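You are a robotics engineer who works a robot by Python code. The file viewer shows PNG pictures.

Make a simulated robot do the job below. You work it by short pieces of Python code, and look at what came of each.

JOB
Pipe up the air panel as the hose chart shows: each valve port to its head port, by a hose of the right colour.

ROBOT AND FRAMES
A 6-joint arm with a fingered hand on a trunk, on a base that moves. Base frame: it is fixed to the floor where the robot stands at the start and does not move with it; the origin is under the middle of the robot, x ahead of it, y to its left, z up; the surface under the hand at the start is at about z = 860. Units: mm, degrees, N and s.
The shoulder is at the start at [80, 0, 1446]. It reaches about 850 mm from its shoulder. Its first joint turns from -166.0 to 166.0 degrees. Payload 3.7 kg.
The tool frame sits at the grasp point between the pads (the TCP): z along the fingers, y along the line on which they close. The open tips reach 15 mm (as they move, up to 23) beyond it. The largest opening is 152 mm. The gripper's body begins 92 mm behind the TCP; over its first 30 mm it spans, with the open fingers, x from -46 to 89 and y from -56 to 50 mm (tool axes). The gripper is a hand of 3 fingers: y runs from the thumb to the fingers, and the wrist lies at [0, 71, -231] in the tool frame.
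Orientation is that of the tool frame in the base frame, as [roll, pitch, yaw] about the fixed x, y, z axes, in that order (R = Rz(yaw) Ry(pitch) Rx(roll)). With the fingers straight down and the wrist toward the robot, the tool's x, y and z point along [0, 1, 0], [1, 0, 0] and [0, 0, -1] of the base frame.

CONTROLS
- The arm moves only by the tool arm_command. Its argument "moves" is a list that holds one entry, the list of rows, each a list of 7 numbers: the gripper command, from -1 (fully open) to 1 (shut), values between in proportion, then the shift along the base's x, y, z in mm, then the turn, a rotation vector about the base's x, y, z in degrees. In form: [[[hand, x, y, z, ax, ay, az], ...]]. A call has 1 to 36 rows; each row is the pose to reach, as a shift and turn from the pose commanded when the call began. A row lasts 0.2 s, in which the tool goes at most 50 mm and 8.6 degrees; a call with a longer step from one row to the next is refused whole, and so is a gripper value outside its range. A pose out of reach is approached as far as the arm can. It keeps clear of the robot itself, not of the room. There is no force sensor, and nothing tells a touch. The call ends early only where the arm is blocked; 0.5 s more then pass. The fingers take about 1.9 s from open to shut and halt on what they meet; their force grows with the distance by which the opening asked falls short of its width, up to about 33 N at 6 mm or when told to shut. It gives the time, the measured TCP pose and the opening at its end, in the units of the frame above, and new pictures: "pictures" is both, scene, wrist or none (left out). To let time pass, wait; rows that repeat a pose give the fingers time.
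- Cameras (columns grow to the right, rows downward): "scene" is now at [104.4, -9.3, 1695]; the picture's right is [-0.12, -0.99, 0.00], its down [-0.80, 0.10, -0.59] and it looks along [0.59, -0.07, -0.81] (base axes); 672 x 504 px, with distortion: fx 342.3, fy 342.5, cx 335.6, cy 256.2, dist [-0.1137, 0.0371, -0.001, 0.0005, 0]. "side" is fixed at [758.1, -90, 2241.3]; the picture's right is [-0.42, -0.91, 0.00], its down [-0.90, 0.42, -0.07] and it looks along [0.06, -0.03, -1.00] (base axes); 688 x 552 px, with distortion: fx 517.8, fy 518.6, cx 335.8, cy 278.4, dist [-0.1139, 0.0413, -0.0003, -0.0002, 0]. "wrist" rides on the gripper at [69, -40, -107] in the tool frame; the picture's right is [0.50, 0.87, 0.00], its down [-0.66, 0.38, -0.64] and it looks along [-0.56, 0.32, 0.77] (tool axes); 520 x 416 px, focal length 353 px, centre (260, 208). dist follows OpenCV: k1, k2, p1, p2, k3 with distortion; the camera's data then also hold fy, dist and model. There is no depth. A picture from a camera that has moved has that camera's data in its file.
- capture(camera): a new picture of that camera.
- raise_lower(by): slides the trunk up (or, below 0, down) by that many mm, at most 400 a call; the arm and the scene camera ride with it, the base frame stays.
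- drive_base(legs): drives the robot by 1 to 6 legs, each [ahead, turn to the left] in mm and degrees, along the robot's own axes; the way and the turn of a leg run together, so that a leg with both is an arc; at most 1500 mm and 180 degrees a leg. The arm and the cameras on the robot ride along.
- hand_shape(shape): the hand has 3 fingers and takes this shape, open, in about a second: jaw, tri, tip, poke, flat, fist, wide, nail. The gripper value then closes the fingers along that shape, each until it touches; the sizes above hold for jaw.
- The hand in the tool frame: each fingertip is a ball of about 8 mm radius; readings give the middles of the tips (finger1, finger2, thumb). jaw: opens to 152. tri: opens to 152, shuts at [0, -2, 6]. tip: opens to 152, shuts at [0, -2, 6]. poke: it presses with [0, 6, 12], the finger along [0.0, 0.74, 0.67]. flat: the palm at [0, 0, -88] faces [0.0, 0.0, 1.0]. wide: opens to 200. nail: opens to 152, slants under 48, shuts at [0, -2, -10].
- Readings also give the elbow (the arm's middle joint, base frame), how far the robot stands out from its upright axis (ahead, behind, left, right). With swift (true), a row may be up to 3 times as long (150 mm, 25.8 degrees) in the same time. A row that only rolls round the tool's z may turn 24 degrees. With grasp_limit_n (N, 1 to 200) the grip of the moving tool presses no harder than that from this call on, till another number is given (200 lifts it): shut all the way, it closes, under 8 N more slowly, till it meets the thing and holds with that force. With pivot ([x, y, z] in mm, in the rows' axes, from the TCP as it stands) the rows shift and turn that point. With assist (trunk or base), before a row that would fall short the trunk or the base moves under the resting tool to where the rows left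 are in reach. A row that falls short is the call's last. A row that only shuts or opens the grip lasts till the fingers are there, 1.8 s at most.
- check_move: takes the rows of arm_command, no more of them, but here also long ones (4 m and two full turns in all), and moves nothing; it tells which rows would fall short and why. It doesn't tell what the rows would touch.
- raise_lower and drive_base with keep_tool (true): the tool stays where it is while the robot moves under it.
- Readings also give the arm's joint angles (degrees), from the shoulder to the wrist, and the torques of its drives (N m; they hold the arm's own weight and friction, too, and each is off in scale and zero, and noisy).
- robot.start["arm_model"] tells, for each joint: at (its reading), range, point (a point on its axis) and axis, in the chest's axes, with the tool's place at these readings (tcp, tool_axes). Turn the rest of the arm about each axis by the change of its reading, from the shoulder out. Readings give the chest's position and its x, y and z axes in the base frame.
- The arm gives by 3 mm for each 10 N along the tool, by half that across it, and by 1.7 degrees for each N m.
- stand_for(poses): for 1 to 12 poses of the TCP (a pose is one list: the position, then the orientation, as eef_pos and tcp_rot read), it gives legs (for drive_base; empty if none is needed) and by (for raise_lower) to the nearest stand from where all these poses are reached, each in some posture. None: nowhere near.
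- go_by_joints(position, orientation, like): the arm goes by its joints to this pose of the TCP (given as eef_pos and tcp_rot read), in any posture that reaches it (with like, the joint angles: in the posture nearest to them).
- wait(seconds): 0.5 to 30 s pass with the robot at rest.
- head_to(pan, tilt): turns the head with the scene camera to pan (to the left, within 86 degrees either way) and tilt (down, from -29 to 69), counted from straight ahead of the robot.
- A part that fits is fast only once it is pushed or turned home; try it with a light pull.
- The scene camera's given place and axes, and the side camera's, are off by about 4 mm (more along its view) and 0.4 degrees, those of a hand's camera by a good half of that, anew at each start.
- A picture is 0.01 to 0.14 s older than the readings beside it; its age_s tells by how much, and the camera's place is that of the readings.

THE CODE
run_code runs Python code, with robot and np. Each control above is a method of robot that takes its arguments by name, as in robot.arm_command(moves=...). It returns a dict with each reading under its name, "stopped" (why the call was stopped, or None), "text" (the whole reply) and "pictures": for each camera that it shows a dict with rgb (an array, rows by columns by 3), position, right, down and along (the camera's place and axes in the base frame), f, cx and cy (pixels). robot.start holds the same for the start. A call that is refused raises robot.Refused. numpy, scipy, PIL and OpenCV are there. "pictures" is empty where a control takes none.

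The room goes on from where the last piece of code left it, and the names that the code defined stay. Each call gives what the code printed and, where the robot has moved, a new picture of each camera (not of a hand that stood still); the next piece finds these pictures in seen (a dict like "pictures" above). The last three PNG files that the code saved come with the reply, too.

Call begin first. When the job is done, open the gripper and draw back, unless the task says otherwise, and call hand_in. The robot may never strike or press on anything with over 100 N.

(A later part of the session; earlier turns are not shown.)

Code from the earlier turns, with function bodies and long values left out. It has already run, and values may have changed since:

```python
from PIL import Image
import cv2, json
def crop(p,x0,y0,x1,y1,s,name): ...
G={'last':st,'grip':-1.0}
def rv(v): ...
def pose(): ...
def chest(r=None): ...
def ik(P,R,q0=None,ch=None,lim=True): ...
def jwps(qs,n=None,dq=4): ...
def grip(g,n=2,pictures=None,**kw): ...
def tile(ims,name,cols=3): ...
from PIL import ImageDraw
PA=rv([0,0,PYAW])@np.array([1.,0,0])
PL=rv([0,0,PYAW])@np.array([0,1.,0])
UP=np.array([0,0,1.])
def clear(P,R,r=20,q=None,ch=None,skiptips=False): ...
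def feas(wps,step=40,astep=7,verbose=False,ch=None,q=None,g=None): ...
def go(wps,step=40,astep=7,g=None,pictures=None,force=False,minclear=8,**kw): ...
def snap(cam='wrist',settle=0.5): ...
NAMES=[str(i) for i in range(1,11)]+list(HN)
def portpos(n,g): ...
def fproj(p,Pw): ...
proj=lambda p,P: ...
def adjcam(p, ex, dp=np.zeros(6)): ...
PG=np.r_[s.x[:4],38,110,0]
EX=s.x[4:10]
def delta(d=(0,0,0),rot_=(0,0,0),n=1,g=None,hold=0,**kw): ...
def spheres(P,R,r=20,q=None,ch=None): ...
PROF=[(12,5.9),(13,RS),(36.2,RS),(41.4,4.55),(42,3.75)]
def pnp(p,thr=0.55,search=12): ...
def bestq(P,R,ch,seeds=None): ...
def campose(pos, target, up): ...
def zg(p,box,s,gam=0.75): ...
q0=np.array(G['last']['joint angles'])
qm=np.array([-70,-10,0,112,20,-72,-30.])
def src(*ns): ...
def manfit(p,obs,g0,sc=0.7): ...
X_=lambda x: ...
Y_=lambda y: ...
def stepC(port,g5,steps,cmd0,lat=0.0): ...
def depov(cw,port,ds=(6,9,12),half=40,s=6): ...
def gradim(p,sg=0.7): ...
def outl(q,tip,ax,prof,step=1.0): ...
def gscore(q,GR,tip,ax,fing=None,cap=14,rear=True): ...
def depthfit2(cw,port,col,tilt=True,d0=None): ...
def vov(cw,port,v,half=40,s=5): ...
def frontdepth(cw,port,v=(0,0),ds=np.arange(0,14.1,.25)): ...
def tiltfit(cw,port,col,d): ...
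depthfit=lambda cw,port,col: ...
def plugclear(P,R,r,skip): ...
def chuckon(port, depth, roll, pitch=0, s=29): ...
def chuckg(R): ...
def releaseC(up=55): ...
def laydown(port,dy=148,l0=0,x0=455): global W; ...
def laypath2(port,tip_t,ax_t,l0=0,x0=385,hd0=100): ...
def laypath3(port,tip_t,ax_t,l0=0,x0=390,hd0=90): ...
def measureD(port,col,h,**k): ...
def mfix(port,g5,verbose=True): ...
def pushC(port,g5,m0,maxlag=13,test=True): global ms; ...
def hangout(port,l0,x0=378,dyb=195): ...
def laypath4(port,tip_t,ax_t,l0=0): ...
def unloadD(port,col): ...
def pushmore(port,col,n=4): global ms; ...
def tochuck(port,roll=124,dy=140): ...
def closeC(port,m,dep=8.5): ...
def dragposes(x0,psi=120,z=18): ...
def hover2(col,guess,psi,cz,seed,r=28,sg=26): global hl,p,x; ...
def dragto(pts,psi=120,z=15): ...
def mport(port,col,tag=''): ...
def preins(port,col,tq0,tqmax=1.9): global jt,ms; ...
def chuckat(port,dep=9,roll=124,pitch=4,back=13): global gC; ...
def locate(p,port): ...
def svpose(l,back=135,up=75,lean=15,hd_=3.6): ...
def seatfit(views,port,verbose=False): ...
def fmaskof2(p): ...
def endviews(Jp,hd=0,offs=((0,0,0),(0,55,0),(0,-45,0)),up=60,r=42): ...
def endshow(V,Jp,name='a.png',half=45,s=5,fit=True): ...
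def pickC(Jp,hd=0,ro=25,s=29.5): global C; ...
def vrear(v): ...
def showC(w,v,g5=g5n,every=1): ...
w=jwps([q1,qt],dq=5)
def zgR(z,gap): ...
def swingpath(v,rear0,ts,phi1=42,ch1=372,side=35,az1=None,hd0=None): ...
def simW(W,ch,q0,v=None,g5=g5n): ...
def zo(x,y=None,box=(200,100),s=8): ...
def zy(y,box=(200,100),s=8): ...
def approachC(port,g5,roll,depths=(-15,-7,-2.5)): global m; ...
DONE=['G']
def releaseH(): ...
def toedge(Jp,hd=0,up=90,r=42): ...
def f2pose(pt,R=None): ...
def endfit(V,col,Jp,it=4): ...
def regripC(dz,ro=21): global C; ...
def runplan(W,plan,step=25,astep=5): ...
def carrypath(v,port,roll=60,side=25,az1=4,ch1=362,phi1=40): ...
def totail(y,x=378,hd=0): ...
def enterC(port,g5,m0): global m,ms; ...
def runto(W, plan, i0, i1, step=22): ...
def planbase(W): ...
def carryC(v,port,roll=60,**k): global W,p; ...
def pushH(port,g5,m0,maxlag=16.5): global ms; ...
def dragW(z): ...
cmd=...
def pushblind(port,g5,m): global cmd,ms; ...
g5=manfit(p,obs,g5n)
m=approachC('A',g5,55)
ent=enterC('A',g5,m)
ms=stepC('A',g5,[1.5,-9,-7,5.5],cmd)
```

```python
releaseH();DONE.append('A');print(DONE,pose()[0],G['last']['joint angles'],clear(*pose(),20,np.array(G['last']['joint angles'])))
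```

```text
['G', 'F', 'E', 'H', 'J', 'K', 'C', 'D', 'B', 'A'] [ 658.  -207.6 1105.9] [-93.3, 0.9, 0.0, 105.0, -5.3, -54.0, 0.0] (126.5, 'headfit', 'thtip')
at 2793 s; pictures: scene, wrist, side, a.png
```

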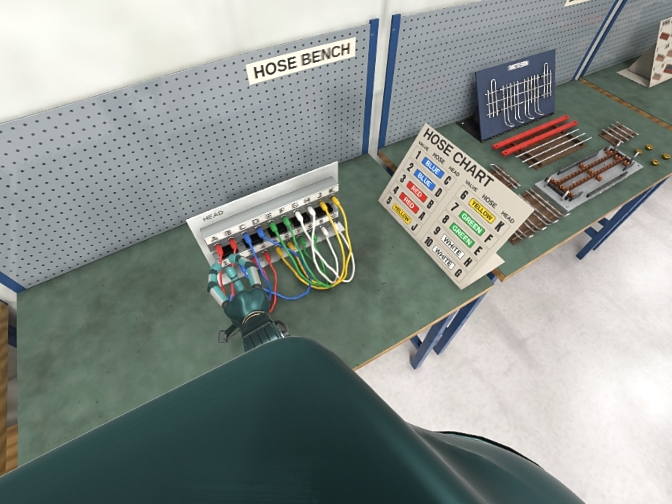

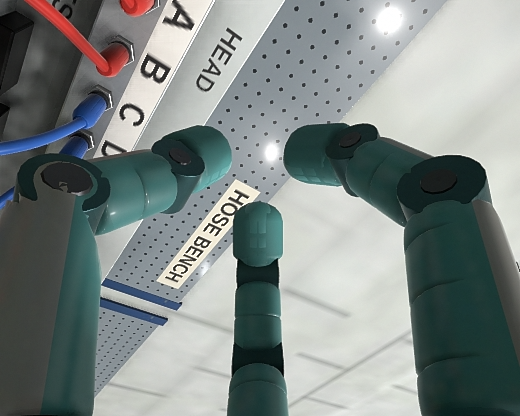

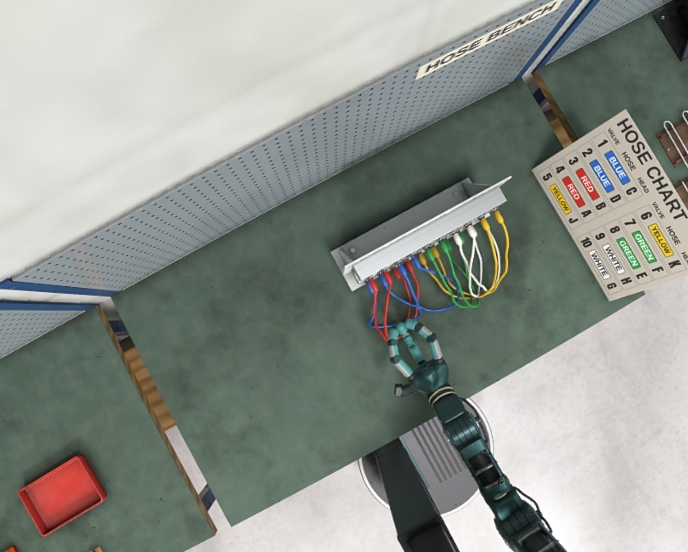

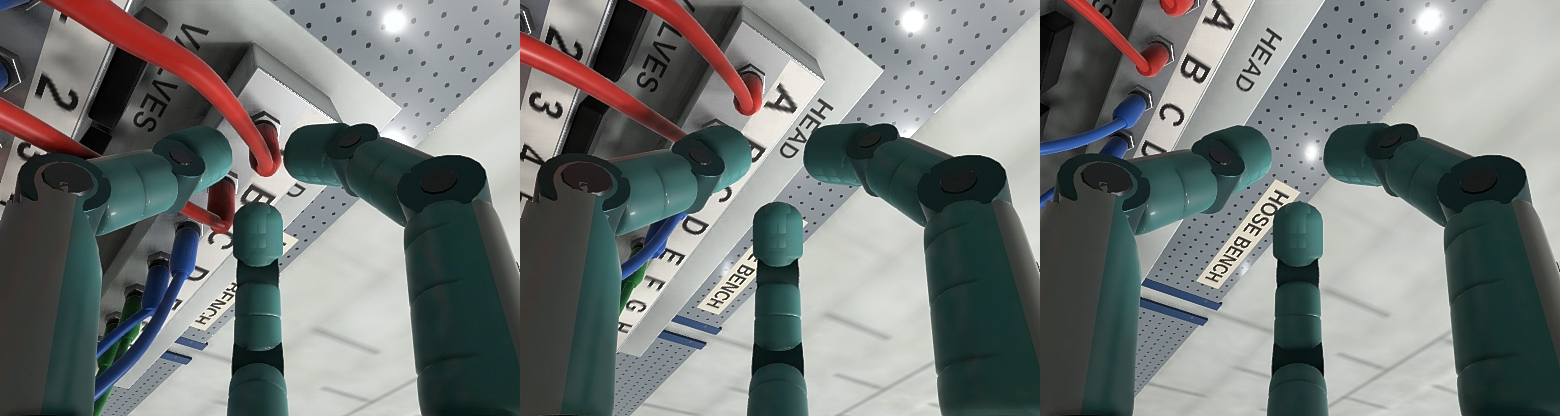

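```python
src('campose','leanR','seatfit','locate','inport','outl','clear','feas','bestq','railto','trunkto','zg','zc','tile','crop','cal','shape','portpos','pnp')
print(PROF,PG,PA,PL)
Image.fromarray(crop(seen['scene'],(190,170,380,340),5) if False else cv2.resize(seen['scene']['rgb'][170:340,190:380],None,fx=5,fy=5,interpolation=cv2.INTER_CUBIC)).save('a.png')
```

```text
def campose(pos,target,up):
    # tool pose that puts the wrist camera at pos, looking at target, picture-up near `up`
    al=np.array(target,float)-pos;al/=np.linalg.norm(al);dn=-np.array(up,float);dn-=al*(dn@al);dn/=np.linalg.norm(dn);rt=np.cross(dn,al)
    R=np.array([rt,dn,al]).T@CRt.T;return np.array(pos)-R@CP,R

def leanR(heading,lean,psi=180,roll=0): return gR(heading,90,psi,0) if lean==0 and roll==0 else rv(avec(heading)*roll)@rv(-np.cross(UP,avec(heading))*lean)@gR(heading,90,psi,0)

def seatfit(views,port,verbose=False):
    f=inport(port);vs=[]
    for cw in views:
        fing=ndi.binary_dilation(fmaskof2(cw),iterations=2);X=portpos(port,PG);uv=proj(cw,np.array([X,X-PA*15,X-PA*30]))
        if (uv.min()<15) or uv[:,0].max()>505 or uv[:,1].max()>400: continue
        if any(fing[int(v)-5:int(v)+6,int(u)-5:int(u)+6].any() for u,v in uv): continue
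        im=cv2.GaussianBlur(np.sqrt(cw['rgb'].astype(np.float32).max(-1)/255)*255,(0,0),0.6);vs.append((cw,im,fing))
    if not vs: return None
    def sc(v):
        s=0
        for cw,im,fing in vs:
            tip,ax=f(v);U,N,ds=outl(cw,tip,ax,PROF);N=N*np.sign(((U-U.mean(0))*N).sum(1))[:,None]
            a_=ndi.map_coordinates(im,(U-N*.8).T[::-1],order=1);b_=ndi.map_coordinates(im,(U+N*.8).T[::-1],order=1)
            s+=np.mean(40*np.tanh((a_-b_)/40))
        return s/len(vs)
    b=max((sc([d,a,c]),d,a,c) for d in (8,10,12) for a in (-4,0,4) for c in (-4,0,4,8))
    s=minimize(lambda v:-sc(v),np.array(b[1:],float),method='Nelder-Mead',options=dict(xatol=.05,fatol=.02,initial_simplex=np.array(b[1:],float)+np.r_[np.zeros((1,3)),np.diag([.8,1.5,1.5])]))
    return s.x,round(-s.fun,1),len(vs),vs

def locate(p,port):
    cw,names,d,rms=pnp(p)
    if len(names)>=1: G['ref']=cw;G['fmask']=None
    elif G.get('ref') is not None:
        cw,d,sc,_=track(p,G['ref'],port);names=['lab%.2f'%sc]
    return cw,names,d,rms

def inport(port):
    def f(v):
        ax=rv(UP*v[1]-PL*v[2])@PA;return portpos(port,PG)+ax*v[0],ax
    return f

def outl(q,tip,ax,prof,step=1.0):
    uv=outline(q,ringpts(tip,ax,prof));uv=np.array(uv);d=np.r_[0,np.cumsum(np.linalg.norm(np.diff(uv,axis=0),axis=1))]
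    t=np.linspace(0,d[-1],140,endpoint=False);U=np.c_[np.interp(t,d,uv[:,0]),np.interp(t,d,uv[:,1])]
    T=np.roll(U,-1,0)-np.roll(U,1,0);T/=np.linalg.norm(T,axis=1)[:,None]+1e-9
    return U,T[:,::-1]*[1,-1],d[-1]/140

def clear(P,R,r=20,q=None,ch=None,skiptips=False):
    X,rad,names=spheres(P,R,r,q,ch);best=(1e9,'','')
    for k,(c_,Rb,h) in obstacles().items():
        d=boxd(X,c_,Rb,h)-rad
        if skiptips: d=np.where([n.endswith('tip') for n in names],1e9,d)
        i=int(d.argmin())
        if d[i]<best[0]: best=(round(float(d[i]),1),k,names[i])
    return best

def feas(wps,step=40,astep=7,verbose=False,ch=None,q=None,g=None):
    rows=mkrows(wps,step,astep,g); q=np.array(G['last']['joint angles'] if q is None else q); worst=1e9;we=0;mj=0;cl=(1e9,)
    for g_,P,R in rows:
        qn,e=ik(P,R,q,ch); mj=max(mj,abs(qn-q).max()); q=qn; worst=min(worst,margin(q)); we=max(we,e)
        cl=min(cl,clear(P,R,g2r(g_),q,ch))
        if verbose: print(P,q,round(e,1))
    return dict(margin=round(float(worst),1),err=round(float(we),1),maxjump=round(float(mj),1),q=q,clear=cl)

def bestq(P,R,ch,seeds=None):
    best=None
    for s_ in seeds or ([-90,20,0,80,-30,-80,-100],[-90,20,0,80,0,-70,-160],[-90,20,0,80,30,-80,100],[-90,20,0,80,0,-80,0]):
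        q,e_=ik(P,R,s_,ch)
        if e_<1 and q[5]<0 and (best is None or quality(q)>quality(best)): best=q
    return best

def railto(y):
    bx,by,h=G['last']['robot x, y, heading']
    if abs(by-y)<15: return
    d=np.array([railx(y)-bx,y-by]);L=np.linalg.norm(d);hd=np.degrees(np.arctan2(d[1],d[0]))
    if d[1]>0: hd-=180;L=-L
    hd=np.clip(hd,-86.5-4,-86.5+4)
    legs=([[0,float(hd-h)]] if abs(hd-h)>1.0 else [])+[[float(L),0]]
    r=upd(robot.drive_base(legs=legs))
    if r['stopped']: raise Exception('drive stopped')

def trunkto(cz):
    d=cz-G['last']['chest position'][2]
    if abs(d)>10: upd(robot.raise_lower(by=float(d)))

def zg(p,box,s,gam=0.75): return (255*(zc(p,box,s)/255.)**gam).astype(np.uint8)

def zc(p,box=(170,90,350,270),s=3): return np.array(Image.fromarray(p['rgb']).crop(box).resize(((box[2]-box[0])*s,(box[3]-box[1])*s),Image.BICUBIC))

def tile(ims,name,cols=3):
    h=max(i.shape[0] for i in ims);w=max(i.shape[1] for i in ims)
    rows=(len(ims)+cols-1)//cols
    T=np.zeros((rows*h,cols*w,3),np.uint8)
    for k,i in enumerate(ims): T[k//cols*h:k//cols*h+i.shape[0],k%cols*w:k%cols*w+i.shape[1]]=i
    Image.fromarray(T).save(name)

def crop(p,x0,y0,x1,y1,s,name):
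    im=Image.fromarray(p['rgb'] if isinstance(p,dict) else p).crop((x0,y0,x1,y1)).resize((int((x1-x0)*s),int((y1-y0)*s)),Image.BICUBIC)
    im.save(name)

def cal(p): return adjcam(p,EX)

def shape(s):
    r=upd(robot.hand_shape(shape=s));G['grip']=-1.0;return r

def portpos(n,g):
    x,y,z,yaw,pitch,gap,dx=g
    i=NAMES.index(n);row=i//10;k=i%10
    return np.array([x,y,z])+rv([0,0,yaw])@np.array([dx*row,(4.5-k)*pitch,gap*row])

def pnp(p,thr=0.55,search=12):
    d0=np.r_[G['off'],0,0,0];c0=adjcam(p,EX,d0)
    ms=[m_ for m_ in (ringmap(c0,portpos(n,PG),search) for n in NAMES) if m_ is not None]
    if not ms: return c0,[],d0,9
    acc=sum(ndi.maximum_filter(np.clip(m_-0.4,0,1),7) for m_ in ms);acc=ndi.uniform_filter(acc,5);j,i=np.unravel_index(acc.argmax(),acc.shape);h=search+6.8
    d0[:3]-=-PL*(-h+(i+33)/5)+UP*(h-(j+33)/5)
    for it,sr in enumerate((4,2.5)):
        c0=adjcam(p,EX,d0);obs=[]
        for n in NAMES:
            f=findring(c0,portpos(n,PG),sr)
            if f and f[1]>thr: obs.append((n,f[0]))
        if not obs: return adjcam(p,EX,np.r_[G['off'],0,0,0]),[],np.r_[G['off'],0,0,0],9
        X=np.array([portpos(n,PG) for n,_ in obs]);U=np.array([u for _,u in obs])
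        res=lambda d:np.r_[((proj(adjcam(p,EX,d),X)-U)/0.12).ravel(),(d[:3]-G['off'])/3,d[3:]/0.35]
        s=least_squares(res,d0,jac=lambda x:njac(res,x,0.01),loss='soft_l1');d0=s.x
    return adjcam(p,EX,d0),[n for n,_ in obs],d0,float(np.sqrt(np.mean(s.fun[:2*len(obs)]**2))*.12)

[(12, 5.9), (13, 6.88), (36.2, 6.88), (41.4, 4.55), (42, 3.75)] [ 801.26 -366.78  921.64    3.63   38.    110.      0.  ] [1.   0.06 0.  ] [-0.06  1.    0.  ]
at 2793 s; pictures: a.png
```

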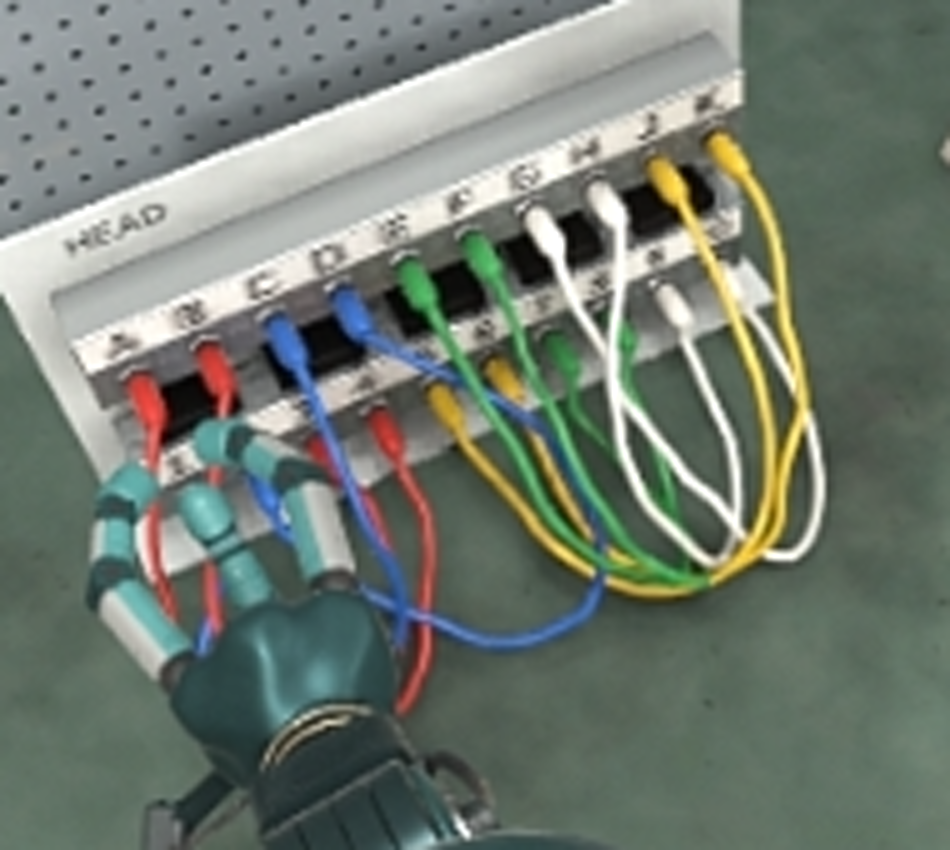

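```python
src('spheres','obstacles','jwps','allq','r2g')
def lowz(P,R,r=76,q=None):
    X,rad,names=spheres(P,R,r,q,None);k=(X[:,0]>560)&(X[:,1]<-120)&(X[:,1]>-620)
    return round(float((X[k,2]-rad[k]).min()),1) if k.any() else None
for l in (150,75,0):
  for up in ([0,1,0.],[1,0,0.],[0.7,0.7,0],[0.7,-0.7,0],[0,-1,0]):
    tg=portpos('5',PG)+PL*l+UP*110-PA*15
    P,R=campose(tg-PA*110+UP*190,tg,np.array(up));q=bestq(P,R,chest())
    print(l,up,P.round(),None if q is None else (q.round(),clear(P,R,76,q),lowz(P,R,76,q)))
```

```text
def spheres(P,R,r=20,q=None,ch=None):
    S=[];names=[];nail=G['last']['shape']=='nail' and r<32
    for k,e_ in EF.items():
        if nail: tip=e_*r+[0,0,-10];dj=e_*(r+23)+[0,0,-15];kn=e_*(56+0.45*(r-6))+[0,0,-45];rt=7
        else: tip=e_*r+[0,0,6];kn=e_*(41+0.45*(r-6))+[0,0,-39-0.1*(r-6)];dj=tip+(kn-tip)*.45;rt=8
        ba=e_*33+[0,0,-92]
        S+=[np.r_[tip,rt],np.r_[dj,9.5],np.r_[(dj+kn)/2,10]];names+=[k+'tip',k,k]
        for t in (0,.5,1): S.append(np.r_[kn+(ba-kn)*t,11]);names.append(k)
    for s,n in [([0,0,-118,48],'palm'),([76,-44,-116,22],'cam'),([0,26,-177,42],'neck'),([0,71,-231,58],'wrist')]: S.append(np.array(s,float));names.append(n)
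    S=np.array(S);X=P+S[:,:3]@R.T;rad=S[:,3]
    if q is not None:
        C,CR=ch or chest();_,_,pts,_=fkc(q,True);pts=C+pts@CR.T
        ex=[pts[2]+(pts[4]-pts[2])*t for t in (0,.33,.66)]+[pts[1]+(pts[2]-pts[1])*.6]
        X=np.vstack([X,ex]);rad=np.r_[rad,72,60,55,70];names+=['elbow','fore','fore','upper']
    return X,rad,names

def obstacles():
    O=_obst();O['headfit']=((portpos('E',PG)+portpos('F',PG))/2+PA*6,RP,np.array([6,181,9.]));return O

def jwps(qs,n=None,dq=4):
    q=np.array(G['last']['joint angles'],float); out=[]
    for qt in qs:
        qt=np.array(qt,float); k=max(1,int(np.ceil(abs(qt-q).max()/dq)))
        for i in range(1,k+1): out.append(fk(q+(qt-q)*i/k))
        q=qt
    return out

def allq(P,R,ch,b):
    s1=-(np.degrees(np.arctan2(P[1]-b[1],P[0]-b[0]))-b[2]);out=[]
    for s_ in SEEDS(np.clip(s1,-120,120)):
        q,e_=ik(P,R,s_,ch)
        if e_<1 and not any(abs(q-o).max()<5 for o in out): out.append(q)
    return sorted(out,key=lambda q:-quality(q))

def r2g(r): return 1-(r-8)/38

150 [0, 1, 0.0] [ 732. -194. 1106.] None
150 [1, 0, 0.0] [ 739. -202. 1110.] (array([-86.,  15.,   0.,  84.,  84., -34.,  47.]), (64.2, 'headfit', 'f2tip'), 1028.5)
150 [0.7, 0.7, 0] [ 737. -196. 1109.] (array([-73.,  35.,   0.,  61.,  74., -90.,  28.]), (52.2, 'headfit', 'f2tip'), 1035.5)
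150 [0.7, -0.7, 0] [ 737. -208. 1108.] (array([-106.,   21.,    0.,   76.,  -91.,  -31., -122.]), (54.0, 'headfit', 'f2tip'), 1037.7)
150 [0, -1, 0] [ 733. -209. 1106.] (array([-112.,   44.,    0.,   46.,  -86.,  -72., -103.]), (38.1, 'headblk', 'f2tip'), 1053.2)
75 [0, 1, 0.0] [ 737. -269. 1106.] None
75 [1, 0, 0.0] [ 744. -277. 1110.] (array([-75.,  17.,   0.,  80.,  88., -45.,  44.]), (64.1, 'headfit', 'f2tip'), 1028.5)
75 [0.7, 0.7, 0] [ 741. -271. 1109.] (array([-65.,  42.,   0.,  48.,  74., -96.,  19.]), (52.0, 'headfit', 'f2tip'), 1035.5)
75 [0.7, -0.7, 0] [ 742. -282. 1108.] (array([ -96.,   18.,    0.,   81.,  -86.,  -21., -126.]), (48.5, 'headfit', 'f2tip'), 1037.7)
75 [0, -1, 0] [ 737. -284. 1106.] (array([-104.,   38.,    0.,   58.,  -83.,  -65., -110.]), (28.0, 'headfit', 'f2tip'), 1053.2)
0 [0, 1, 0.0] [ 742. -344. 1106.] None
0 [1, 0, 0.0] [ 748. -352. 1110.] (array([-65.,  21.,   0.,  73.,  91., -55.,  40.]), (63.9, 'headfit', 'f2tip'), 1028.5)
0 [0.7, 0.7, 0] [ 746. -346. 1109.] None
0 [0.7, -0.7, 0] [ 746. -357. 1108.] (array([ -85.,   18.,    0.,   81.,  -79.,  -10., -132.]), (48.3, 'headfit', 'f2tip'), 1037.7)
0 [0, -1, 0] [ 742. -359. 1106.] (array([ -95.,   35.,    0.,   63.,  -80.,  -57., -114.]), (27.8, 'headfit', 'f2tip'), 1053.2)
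at 2793 s; pictures: none, as the robot has not moved
```

```python
def svcands(tg,els=(45,55,65),dist=(230,),azs=(0,),rolls=range(-150,181,30),q0=None,minz=1065):
    out=[];q0=np.array(G['last']['joint angles']) if q0 is None else q0
    for el in els:
      for az in azs:
        for d in dist:
          for ro in rolls:
            v=rv([0,0,az])@(-PA*np.cos(np.radians(el))+UP*np.sin(np.radians(el)))
            P,R=campose(tg+v*d,tg,rv(v*ro)@UP if el<85 else rv(v*ro)@PA)
            lz=lowz(P,R,84)
            if lz is not None and lz<minz: continue
            q,e=ik(P,R,q0,chest())
            if e>1: continue
            c=clear(P,R,84,q);lz=lowz(P,R,84,q)
            if c[0]<30 or (lz is not None and lz<minz): continue
            out.append((float(abs(q-q0).max()),el,az,d,ro,P,R,q,c,lz))
    return sorted(out,key=lambda z:z[0])
tg=portpos('B',PG)-PA*15
for c in svcands(tg,dist=(220,250))[:10]: print(c[:5],c[5].round(),c[7].round(),c[8],c[9])
```

```text
(68.78521087432767, 45, 0, 250, 180) [ 690. -241. 1109.] [ -95.   62.    0.   36.  -36. -114.  -64.] (47.5, 'headblk', 'f2tip') 1091.2
(72.81461587558279, 65, 0, 250, 60) [ 732. -231. 1139.] [ -69.   49.    0.   47.   68. -108.   24.] (63.5, 'headfit', 'f2tip') 1065.0
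(79.9042444702121, 45, 0, 250, -150) [ 691. -244. 1110.] [-103.   52.    0.   48.  -60. -106.  -80.] (46.6, 'headblk', 'f2tip') 1069.6
(80.66528850382747, 55, 0, 250, 90) [ 711. -232. 1127.] [ -72.   62.    0.   24.   43. -114.  -11.] (53.9, 'headfit', 'f2tip') 1071.2
(97.3911268042231, 55, 0, 250, -120) [ 708. -246. 1125.] [-107.   50.    0.   47.  -76.  -90.  -97.] (41.4, 'headblk', 'f2tip') 1086.4
(112.11787129211525, 55, 0, 250, -90) [ 712. -247. 1127.] [-109.   32.    0.   70.  -86.  -67. -112.] (54.3, 'headfit', 'f2tip') 1071.2
(123.102798254726, 65, 0, 250, -90) [ 729. -246. 1137.] [-108.   39.    0.   63.  -78.  -68. -123.] (47.7, 'headblk', 'f2tip') 1076.2
at 2793 s; pictures: none, as the robot has not moved
```

```python
def pathlow(w,r=84):
    q=np.array(G['last']['joint angles'],float);m=1e9
    for P_,R_ in w:
        q,e=ik(P_,R_,q,None);lz=lowz(P_,R_,r,q)
        if lz is not None: m=min(m,lz)
    return m
delta(UP*50-PA*10,n=4);grip(-1,3)
c=svcands(portpos('B',PG)-PA*15-PL*19,els=(45,50),dist=(230,),rolls=(180,))[0];print(c[:5],c[7].round(),c[8],c[9])
q0=np.array(G['last']['joint angles'],float);qm=(q0+c[7])/2;qm[1]+=5;qm[3]+=8
w=jwps([qm,c[7]],dq=5);w[-1]=(c[5],c[6]);print(feas(w,45,8),pathlow(w))
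```

```text
Traceback (most recent call last):
  File "code416", line 8, in <module>
    c=svcands(portpos('B',PG)-PA*15-PL*19,els=(45,50),dist=(230,),rolls=(180,))[0];print(c[:5],c[7].round(),c[8],c[9])
      ~~~~~~~~~~~~~~~~~~~~~~~~~~~~~~~~~~~~~~~~~~~~~~~~~~~~~~~~~~~~~~~~~~~~~~~~~^^^
IndexError: list index out of range
at 2796 s; pictures: scene, wrist, side
```

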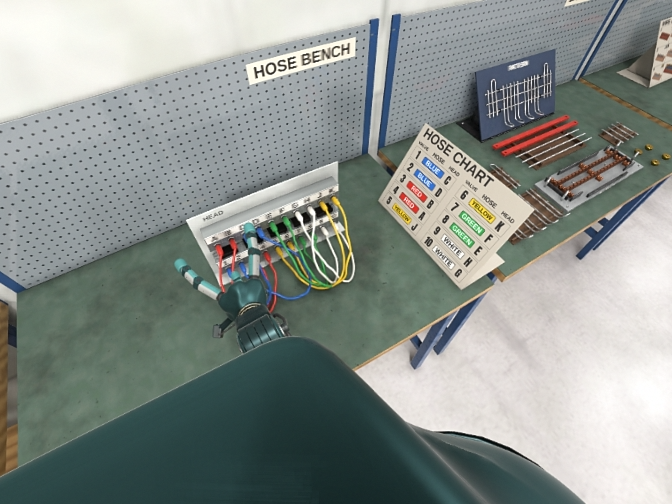

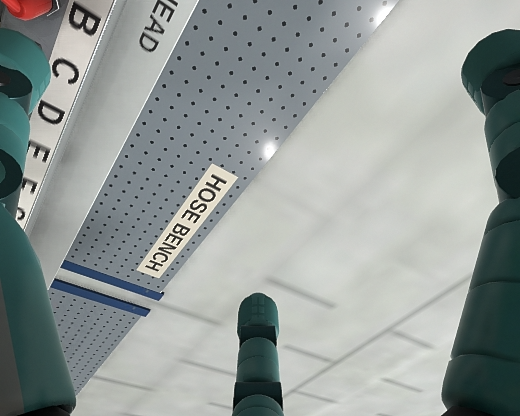

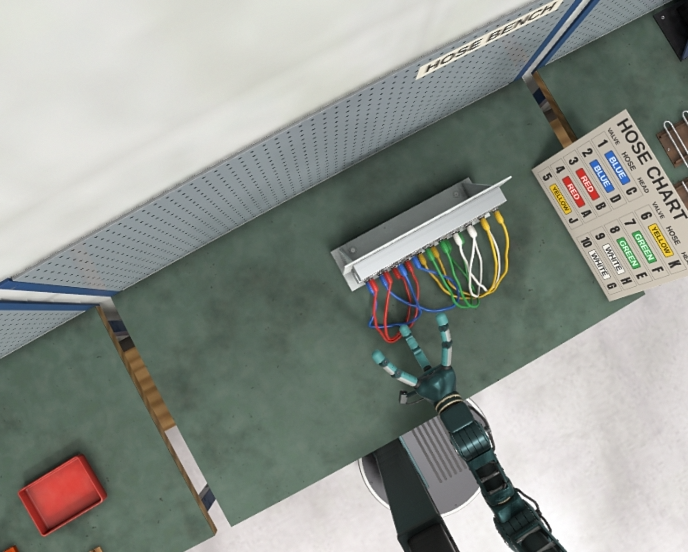

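```python
for nm in ('B','D'):
    tg=portpos(nm,PG)-PA*15
    cs=svcands(tg,els=(40,48,56),dist=(225,240,255),azs=(-15,0,15),rolls=(-150,-30,0,30,60,90,120,150,180),minz=1058)
    print(nm,len(cs))
    for c in cs[:12]: print(c[:5],c[5].round(),c[7].round(),c[8],c[9])
```

```text
B 24
(55.84419081852917, 40, -15, 255, 90) [ 688. -209. 1110.] [ -73.   31.    0.   80.   51. -108.    9.] (73.9, 'headfit', 'f2tip') 1060.5
(56.43740734276349, 48, -15, 240, 90) [ 709. -214. 1111.] [ -73.   39.    0.   66.   52. -110.   11.] (57.6, 'headfit', 'f2tip') 1059.3
(57.663611823487784, 48, -15, 255, 90) [ 700. -212. 1122.] [ -73.   38.    0.   72.   53. -113.   15.] (71.3, 'headfit', 'f2tip') 1070.5
(58.86927130776794, 56, -15, 255, 90) [ 713. -214. 1132.] [ -74.   46.    0.   60.   54. -115.   18.] (68.4, 'headfit', 'f2tip') 1075.9
(62.063947533325006, 56, -15, 240, 90) [ 721. -216. 1120.] [ -74.   47.    0.   54.   52. -112.   14.] (54.9, 'headfit', 'f2tip') 1063.5
(67.69044879279122, 40, 0, 240, 180) [ 692. -240. 1094.] [ -95.   55.    0.   48.  -36. -114.  -64.] (41.3, 'headblk', 'f2tip') 1073.2
(72.36019378015376, 56, -15, 255, 60) [ 716. -216. 1135.] [-72.  29.   0.  80.  67. -93.  36.] (79.1, 'headfit', 'f2tip') 1061.1
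(74.55779828881168, 56, 0, 255, 60) [ 713. -233. 1135.] [ -68.   40.    0.   60.   70. -107.   20.] (69.8, 'headfit', 'f2tip') 1061.1
(75.10518940104834, 48, 0, 240, 90) [ 706. -232. 1111.] [ -71.   52.    0.   41.   45. -115.  -12.] (46.3, 'headfit', 'f2tip') 1059.3
(79.49431640349448, 40, 0, 255, -150) [ 681. -245. 1105.] [-103.   45.    0.   61.  -61. -106.  -80.] (55.3, 'headblk', 'f2tip') 1059.5
(79.83755494579226, 48, 0, 255, -150) [ 692. -244. 1118.] [-102.   56.    0.   43.  -59. -106.  -81.] (49.4, 'headblk', 'f2tip') 1081.1
(79.94165806935877, 40, 15, 240, 180) [ 696. -263. 1094.] [ -92.   51.    0.   56.  -38. -107.  -81.] (41.2, 'headblk', 'f2tip') 1073.2
D 25
(55.4650938874447, 40, -15, 255, 90) [ 693. -285. 1110.] [ -65.   36.    0.   71.   51. -112.   -0.] (73.7, 'headfit', 'f2tip') 1060.5
(61.220496132614215, 48, -15, 240, 90) [ 714. -289. 1111.] [ -66.   45.    0.   54.   50. -113.    1.] (57.5, 'headfit', 'f2tip') 1059.3
(69.56139144970186, 40, 0, 240, 180) [ 696. -316. 1094.] [ -87.   54.    0.   49.  -37. -110.  -71.] (41.2, 'headblk', 'f2tip') 1073.2
(72.24561392202116, 40, -15, 255, -150) [ 687. -295. 1105.] [ -98.   54.    0.   43.  -59. -110.  -67.] (49.9, 'headblk', 'f2tip') 1059.5
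(72.93850666094909, 40, 0, 255, 180) [ 685. -317. 1104.] [ -87.   52.    0.   57.  -38. -114.  -74.] (55.9, 'headblk', 'f2tip') 1082.9
(73.2322682737697, 56, 0, 255, 60) [ 718. -308. 1135.] [ -61.   49.    0.   42.   67. -111.    9.] (69.6, 'headfit', 'f2tip') 1061.1
(74.17110734290193, 56, -15, 255, 60) [ 720. -292. 1135.] [-64.  34.   0.  71.  69. -99.  29.] (79.0, 'headfit', 'f2tip') 1061.1
(79.57958590473115, 56, -15, 240, 90) [ 726. -292. 1120.] [ -66.   56.    0.   36.   48. -112.    2.] (54.8, 'headfit', 'f2tip') 1063.5
(80.76860199238584, 40, -15, 240, 180) [ 698. -294. 1094.] [ -89.   61.    0.   35.  -33. -113.  -51.] (41.1, 'headblk', 'f2tip') 1073.2
(81.30404900179872, 40, 15, 255, 150) [ 689. -338. 1105.] [ -76.   63.    0.   34.  -15. -109.  -73.] (49.8, 'headblk', 'f2tip') 1059.5
(82.29842901583729, 48, 0, 240, -150) [ 707. -319. 1107.] [-95.  55.   0.  41. -59. -98. -83.] (34.4, 'headblk', 'f2tip') 1070.0
(85.81695896542843, 40, 15, 240, 180) [ 701. -338. 1094.] [ -84.   52.    0.   55.  -37. -102.  -87.] (41.1, 'headblk', 'f2tip') 1073.2
at 2796 s; pictures: none, as the robot has not moved
```

```python
def svp(tg,el,az,d,ro):
    v=rv([0,0,az])@(-PA*np.cos(np.radians(el))+UP*np.sin(np.radians(el)))
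    return campose(tg+v*d,tg,rv(v*ro)@UP)
P,R=svp(portpos('B',PG)-PA*15,48,-15,250,90)
q0=np.array(G['last']['joint angles'],float);q,e=ik(P,R,q0,chest());qm=(q0+q)/2
w=jwps([qm,q],dq=5);w[-1]=(P,R);f=feas(w,45,8);pl=pathlow(w);print(f,pl)
if pl>1055 and f['clear'][0]>35:
    go(w,step=45,astep=8,minclear=30);S1=snap()
    Image.fromarray(np.rot90(zg(S1,(0,0,520,416),2),1)).save('a.png')
```

```text
{'margin': 3.1, 'err': 0.0, 'maxjump': 4.8, 'q': array([ -73.45,   38.08,    0.  ,   70.12,   52.34, -111.91,   13.57]), 'clear': (56.2, 'headfit', 'f2tip')} 1001.0
at 2796 s; pictures: none, as the robot has not moved
```

```python
def pathinfo(w,r=84):
    q=np.array(G['last']['joint angles'],float);o=[]
    for P_,R_ in w:
        q,e=ik(P_,R_,q,None);o.append((P_.round().tolist(),lowz(P_,R_,r,q)))
    return o
print(pose()[0],lowz(*pose(),84),pathinfo(w)[::2])
for d1,d3 in ((5,10),(8,15),(10,20),(0,20),(15,10)):
    qm=(q0+q)/2;qm[1]+=d1;qm[3]+=d3
    w2=jwps([qm,q],dq=5);w2[-1]=(P,R);print(d1,d3,feas(w2,45,8)['clear'],pathlow(w2))
```

```text
[ 648.5 -207.6 1156.5] 1065.1 [([662.0, -212.0, 1138.0], 1045.8), ([684.0, -214.0, 1106.0], 1015.9), ([699.0, -213.0, 1085.0], 1001.8), ([707.0, -211.0, 1078.0], 1004.3), ([709.0, -209.0, 1084.0], 1023.2), ([706.0, -210.0, 1104.0], 1056.7)]
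5 10 (59.3, 'headblk', 'f2tip') 1066.8
8 15 (62.4, 'headblk', 'f2tip') 1066.8
10 20 (62.9, 'headblk', 'f2tip') 1066.8
0 20 (63.6, 'headblk', 'f2tip') 1066.8
15 10 (60.4, 'headblk', 'f2tip') 1066.8
at 2796 s; pictures: none, as the robot has not moved
```

```python
qm=(q0+q)/2;qm[1]+=8;qm[3]+=15
w=jwps([qm,q],dq=5);w[-1]=(P,R)
go(w,step=45,astep=8,minclear=30);S1=snap()
Image.fromarray(np.rot90(zg(S1,(0,0,520,416),2),1)).save('a.png')
```

```text
at 2800 s; pictures: scene, wrist, side, a.png
```

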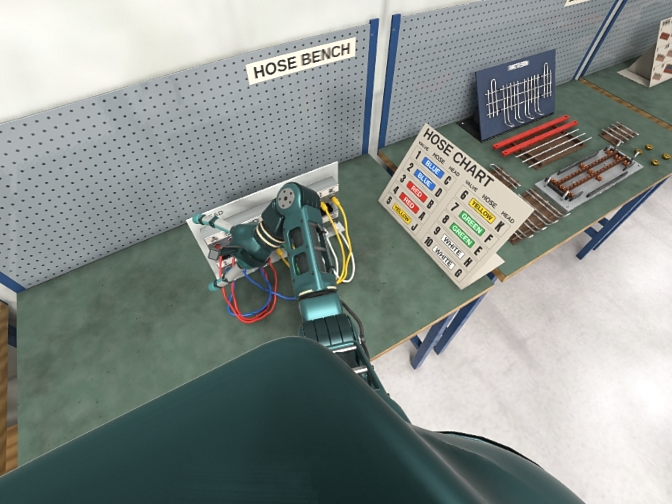

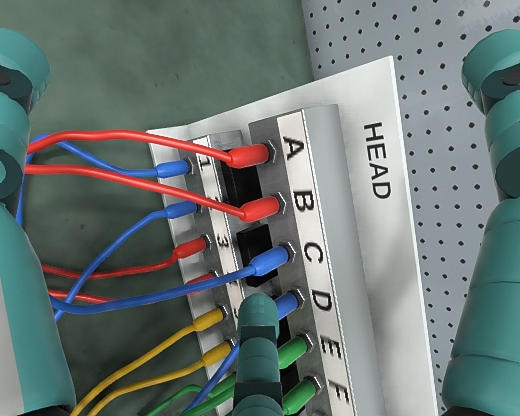

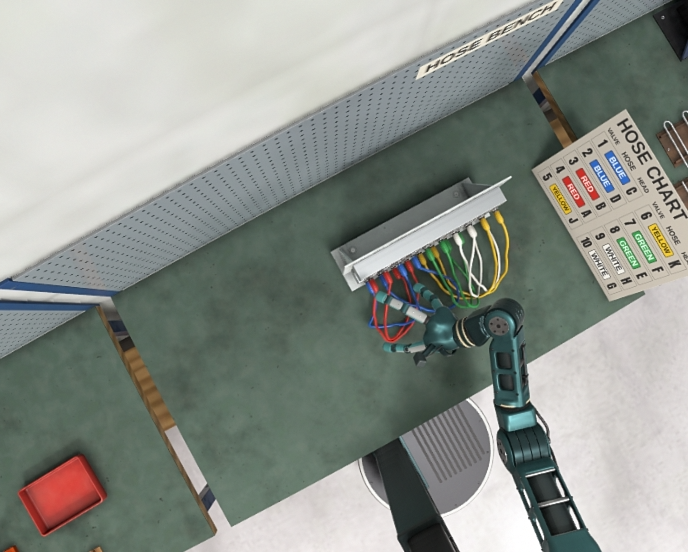

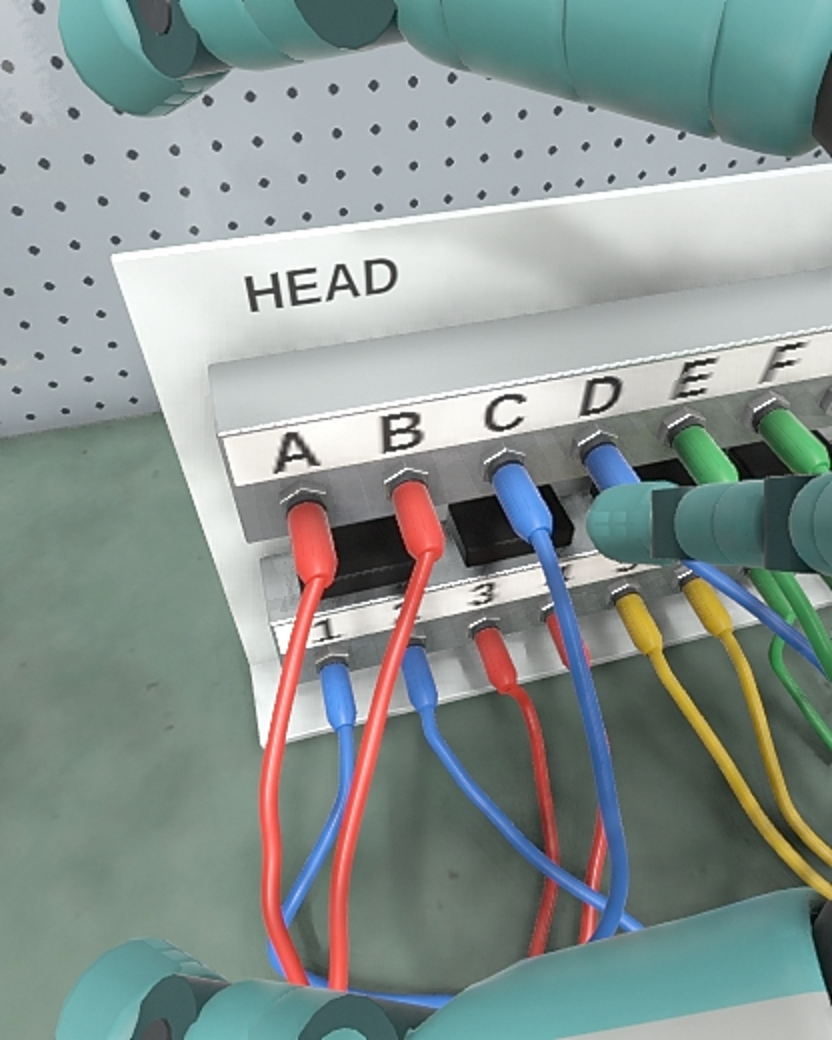

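```python
SV=[S1]
for nm,el,az in (('C',48,-20),('D',46,-22),('E',44,-28)):
    P,R=svp(portpos(nm,PG)-PA*15,el,az,250,90);f=feas([(P,R)],30,6);lz=lowz(P,R,84,f['q']);print(nm,f,lz)
    if f['err']<1 and f['clear'][0]>35 and lz>1055:
        go([(P,R)],step=30,astep=6,minclear=30);SV.append(snap())
tile([np.rot90(zg(s,(100,60,360,416),3),1) for s in SV[-2:]],'a.png',1)
for s in SV:
    cw,names,d,rms=pnp(s);print(names,d.round(2),rms)
```

```text
C {'margin': 3.5, 'err': 0.0, 'maxjump': 1.3, 'q': array([ -70.64,   37.44,    0.  ,   71.37,   52.33, -110.63,   15.44]), 'clear': (69.2, 'headfit', 'f2tip')} 1066.8
D {'margin': 4.7, 'err': 0.0, 'maxjump': 1.9, 'q': array([ -67.1 ,   37.16,    0.  ,   70.82,   51.65, -110.04,   12.1 ]), 'clear': (68.9, 'headfit', 'f2tip')} 1065.4
E {'margin': 6.7, 'err': 0.0, 'maxjump': 1.8, 'q': array([ -64.91,   35.05,    0.  ,   73.64,   50.83, -106.43,   13.42]), 'clear': (74.3, 'headfit', 'f2tip')} 1063.9
[] [-0.8  0.3  1.3  0.   0.   0. ] 9
[] [-0.8  0.3  1.3  0.   0.   0. ] 9
[] [-0.8  0.3  1.3  0.   0.   0. ] 9
[] [-0.8  0.3  1.3  0.   0.   0. ] 9
at 2804 s; pictures: scene, wrist, side, a.png
```

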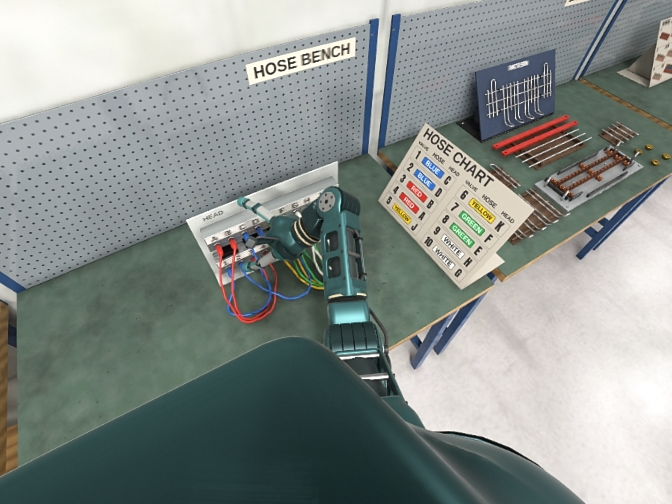

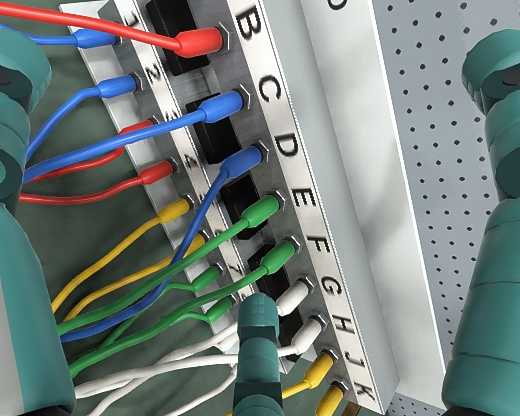

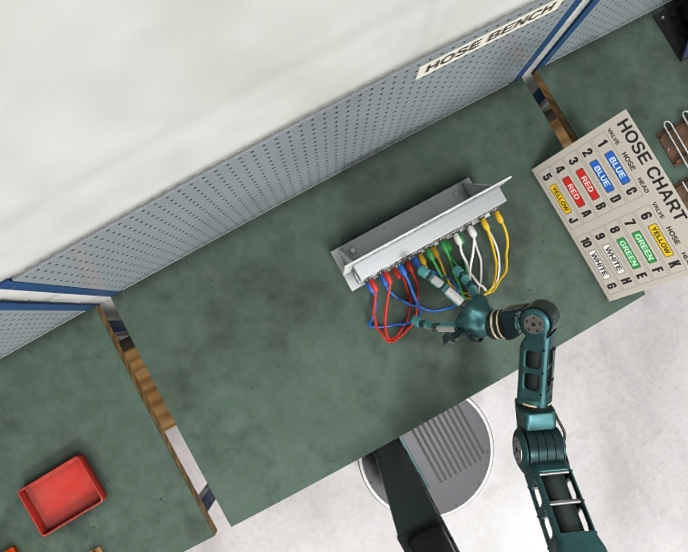

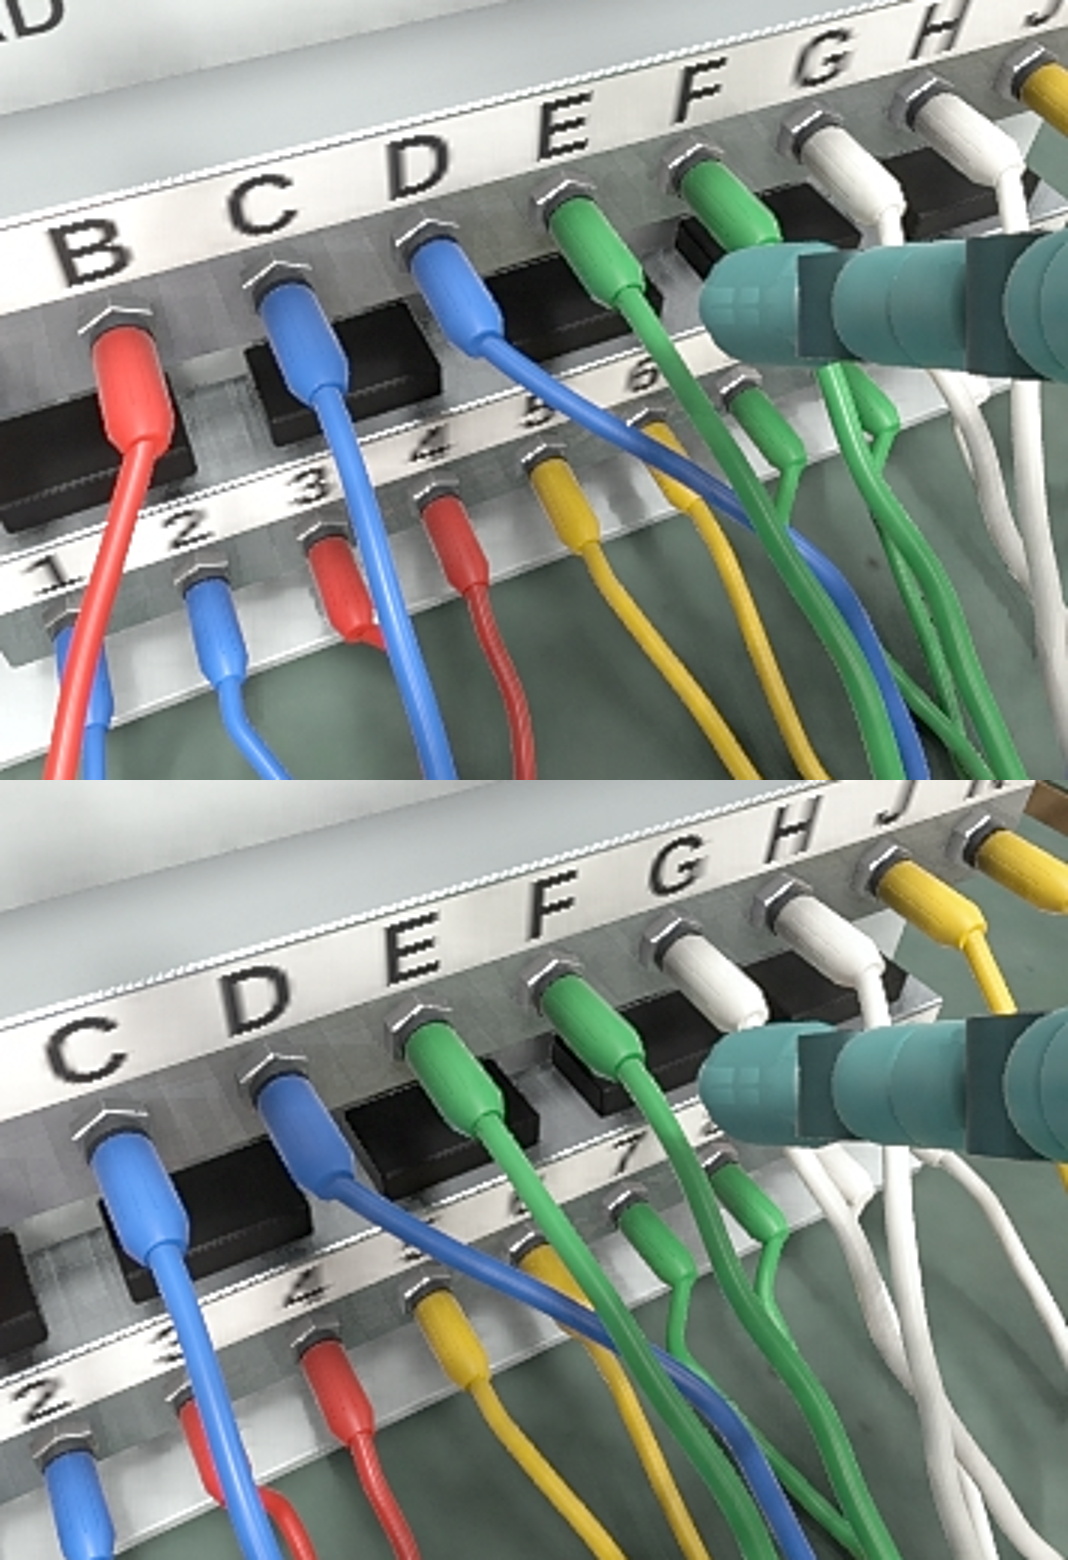

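```python
def depths(s):
    cw=adjcam(s,EX,np.r_[G['off'],0,0,0]);o={}
    for n in NAMES:
        u=proj(cw,portpos(n,PG))[0]
        if 90<u[0]<430 and 15<u[1]<400 and not(228<u[0]<295 and u[1]>280):
            o[n]=frontdepth(cw,n,ds=np.arange(4,17.1,.25))
    return o
for s in SV: print(depths(s))
cw=adjcam(SV[2],EX,np.r_[G['off'],0,0,0])
tile([vov(cw,n,[12,0,0],half=28,s=6) for n in ('B','C','D','E','2','3','4','5')],'a.png',4)
```

```text
{'1': (13.75, 49.9), '2': (12.75, 19.0), '3': (13.25, 55.8), '4': (13.5, 25.1), '5': (13.0, 55.0), '6': (13.0, 49.3), 'A': (14.5, 56.9), 'B': (15.0, 59.0), 'C': (13.25, 55.9), 'E': (14.25, 28.4), 'F': (13.75, 12.9)}
{'1': (12.0, 51.3), '2': (11.5, 55.2), '3': (11.5, 52.6), '4': (11.5, 26.2), '5': (11.25, 57.3), '6': (11.5, 14.0), 'A': (12.25, 59.4), 'B': (13.0, 55.7), 'C': (11.25, 57.3), 'D': (11.5, 53.1), 'E': (12.5, 36.3), 'F': (12.5, 22.0), 'G': (12.25, 44.8)}
{'1': (14.75, 30.3), '2': (13.5, 59.3), '3': (13.5, 57.0), '4': (13.5, 52.8), '5': (13.25, 56.8), '6': (14.25, 30.5), '7': (13.75, 23.9), 'A': (14.0, 57.2), 'B': (14.75, 59.8), 'C': (13.5, 56.9), 'D': (13.5, 55.3), 'E': (14.25, 35.2), 'F': (14.25, 20.6), 'G': (14.0, 37.0), 'H': (14.0, 28.4)}
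{'1': (10.25, 13.2), '2': (10.5, 48.8), '3': (11.0, 26.7), '4': (11.0, 51.0), '5': (11.0, 56.0), '6': (11.5, 52.5), '7': (11.5, 34.1), '8': (10.75, 17.7), 'B': (11.25, 37.4), 'C': (10.25, 55.0), 'D': (11.0, 53.9), 'E': (11.75, 48.2), 'F': (12.0, 40.0), 'G': (12.5, 53.4), 'H': (11.75, 53.7), 'J': (11.75, 46.7), 'K': (10.5, 48.0)}
at 2804 s; pictures: a.png
```

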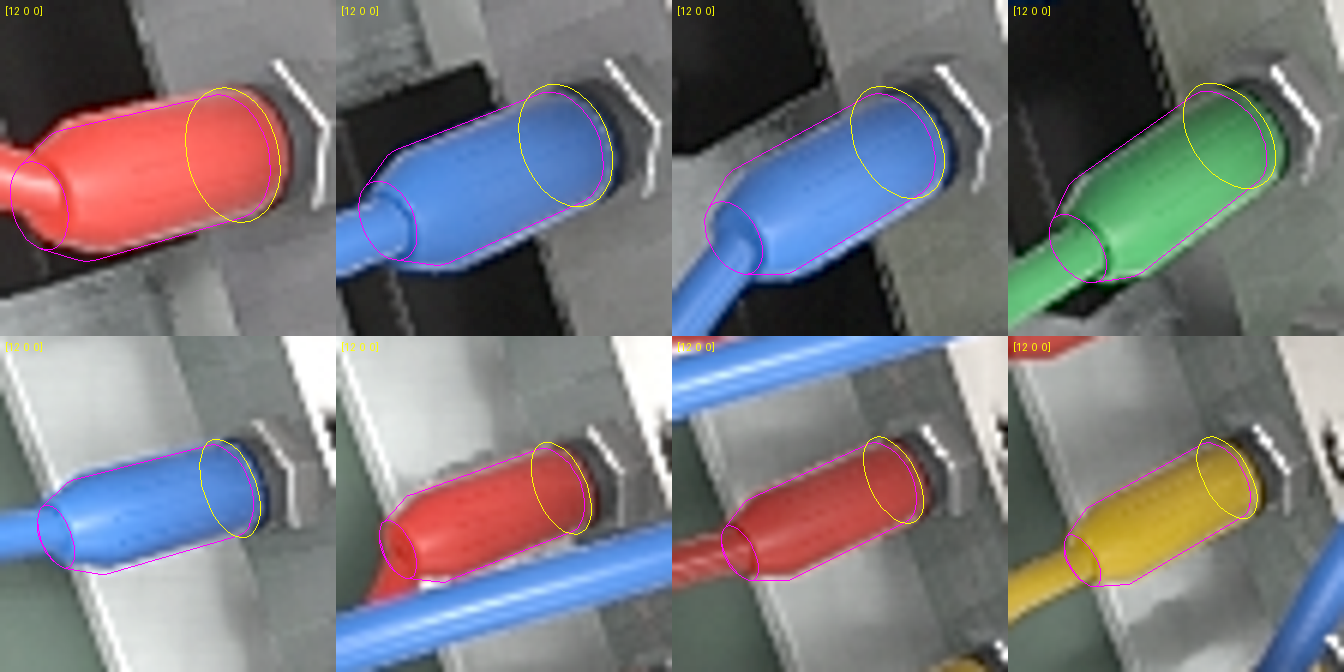

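```python
def rect(s,n,sc=10):
    # picture resampled on a cylinder of radius 7 around the port's axis, on the side that faces away from the camera's axis (top)
    cw=adjcam(s,EX,np.r_[G['off'],0,0,0]);X=portpos(n,PG);v=cw['position']-X;v=v-PA*(v@PA);v/=np.linalg.norm(v);w=np.cross(PA,v)
    t=np.arange(14,-36,-1/sc);a=np.arange(-11,11,1/sc)
    T,A_=np.meshgrid(t,a,indexing='ij');h=np.sqrt(np.clip(6.9**2-A_**2,0,None))
    Pw=X+T[...,None]*PA+A_[...,None]*w+h[...,None]*v
    uv=fproj(cw,Pw.reshape(-1,3)).reshape(*T.shape,2).astype(np.float32)
    return cv2.remap(s['rgb'],uv[...,0],uv[...,1],cv2.INTER_CUBIC)
def strip(s,names):
    ims=[]
    for n in names:
        I=Image.fromarray((255*(rect(s,n,8)/255.)**.6).astype(np.uint8));d=ImageDraw.Draw(I);d.text((3,3),n,fill=(255,255,0))
        for k in range(0,50,5): d.line([(0,k*8),(8,k*8)],fill=(255,255,0))
        ims.append(np.array(I)[:240])
    return np.hstack(ims)
tile([strip(s,['A','B','C','D','E','F','3','5']) for s in SV],'a.png',1)
```

```text
at 2804 s; pictures: a.png
```

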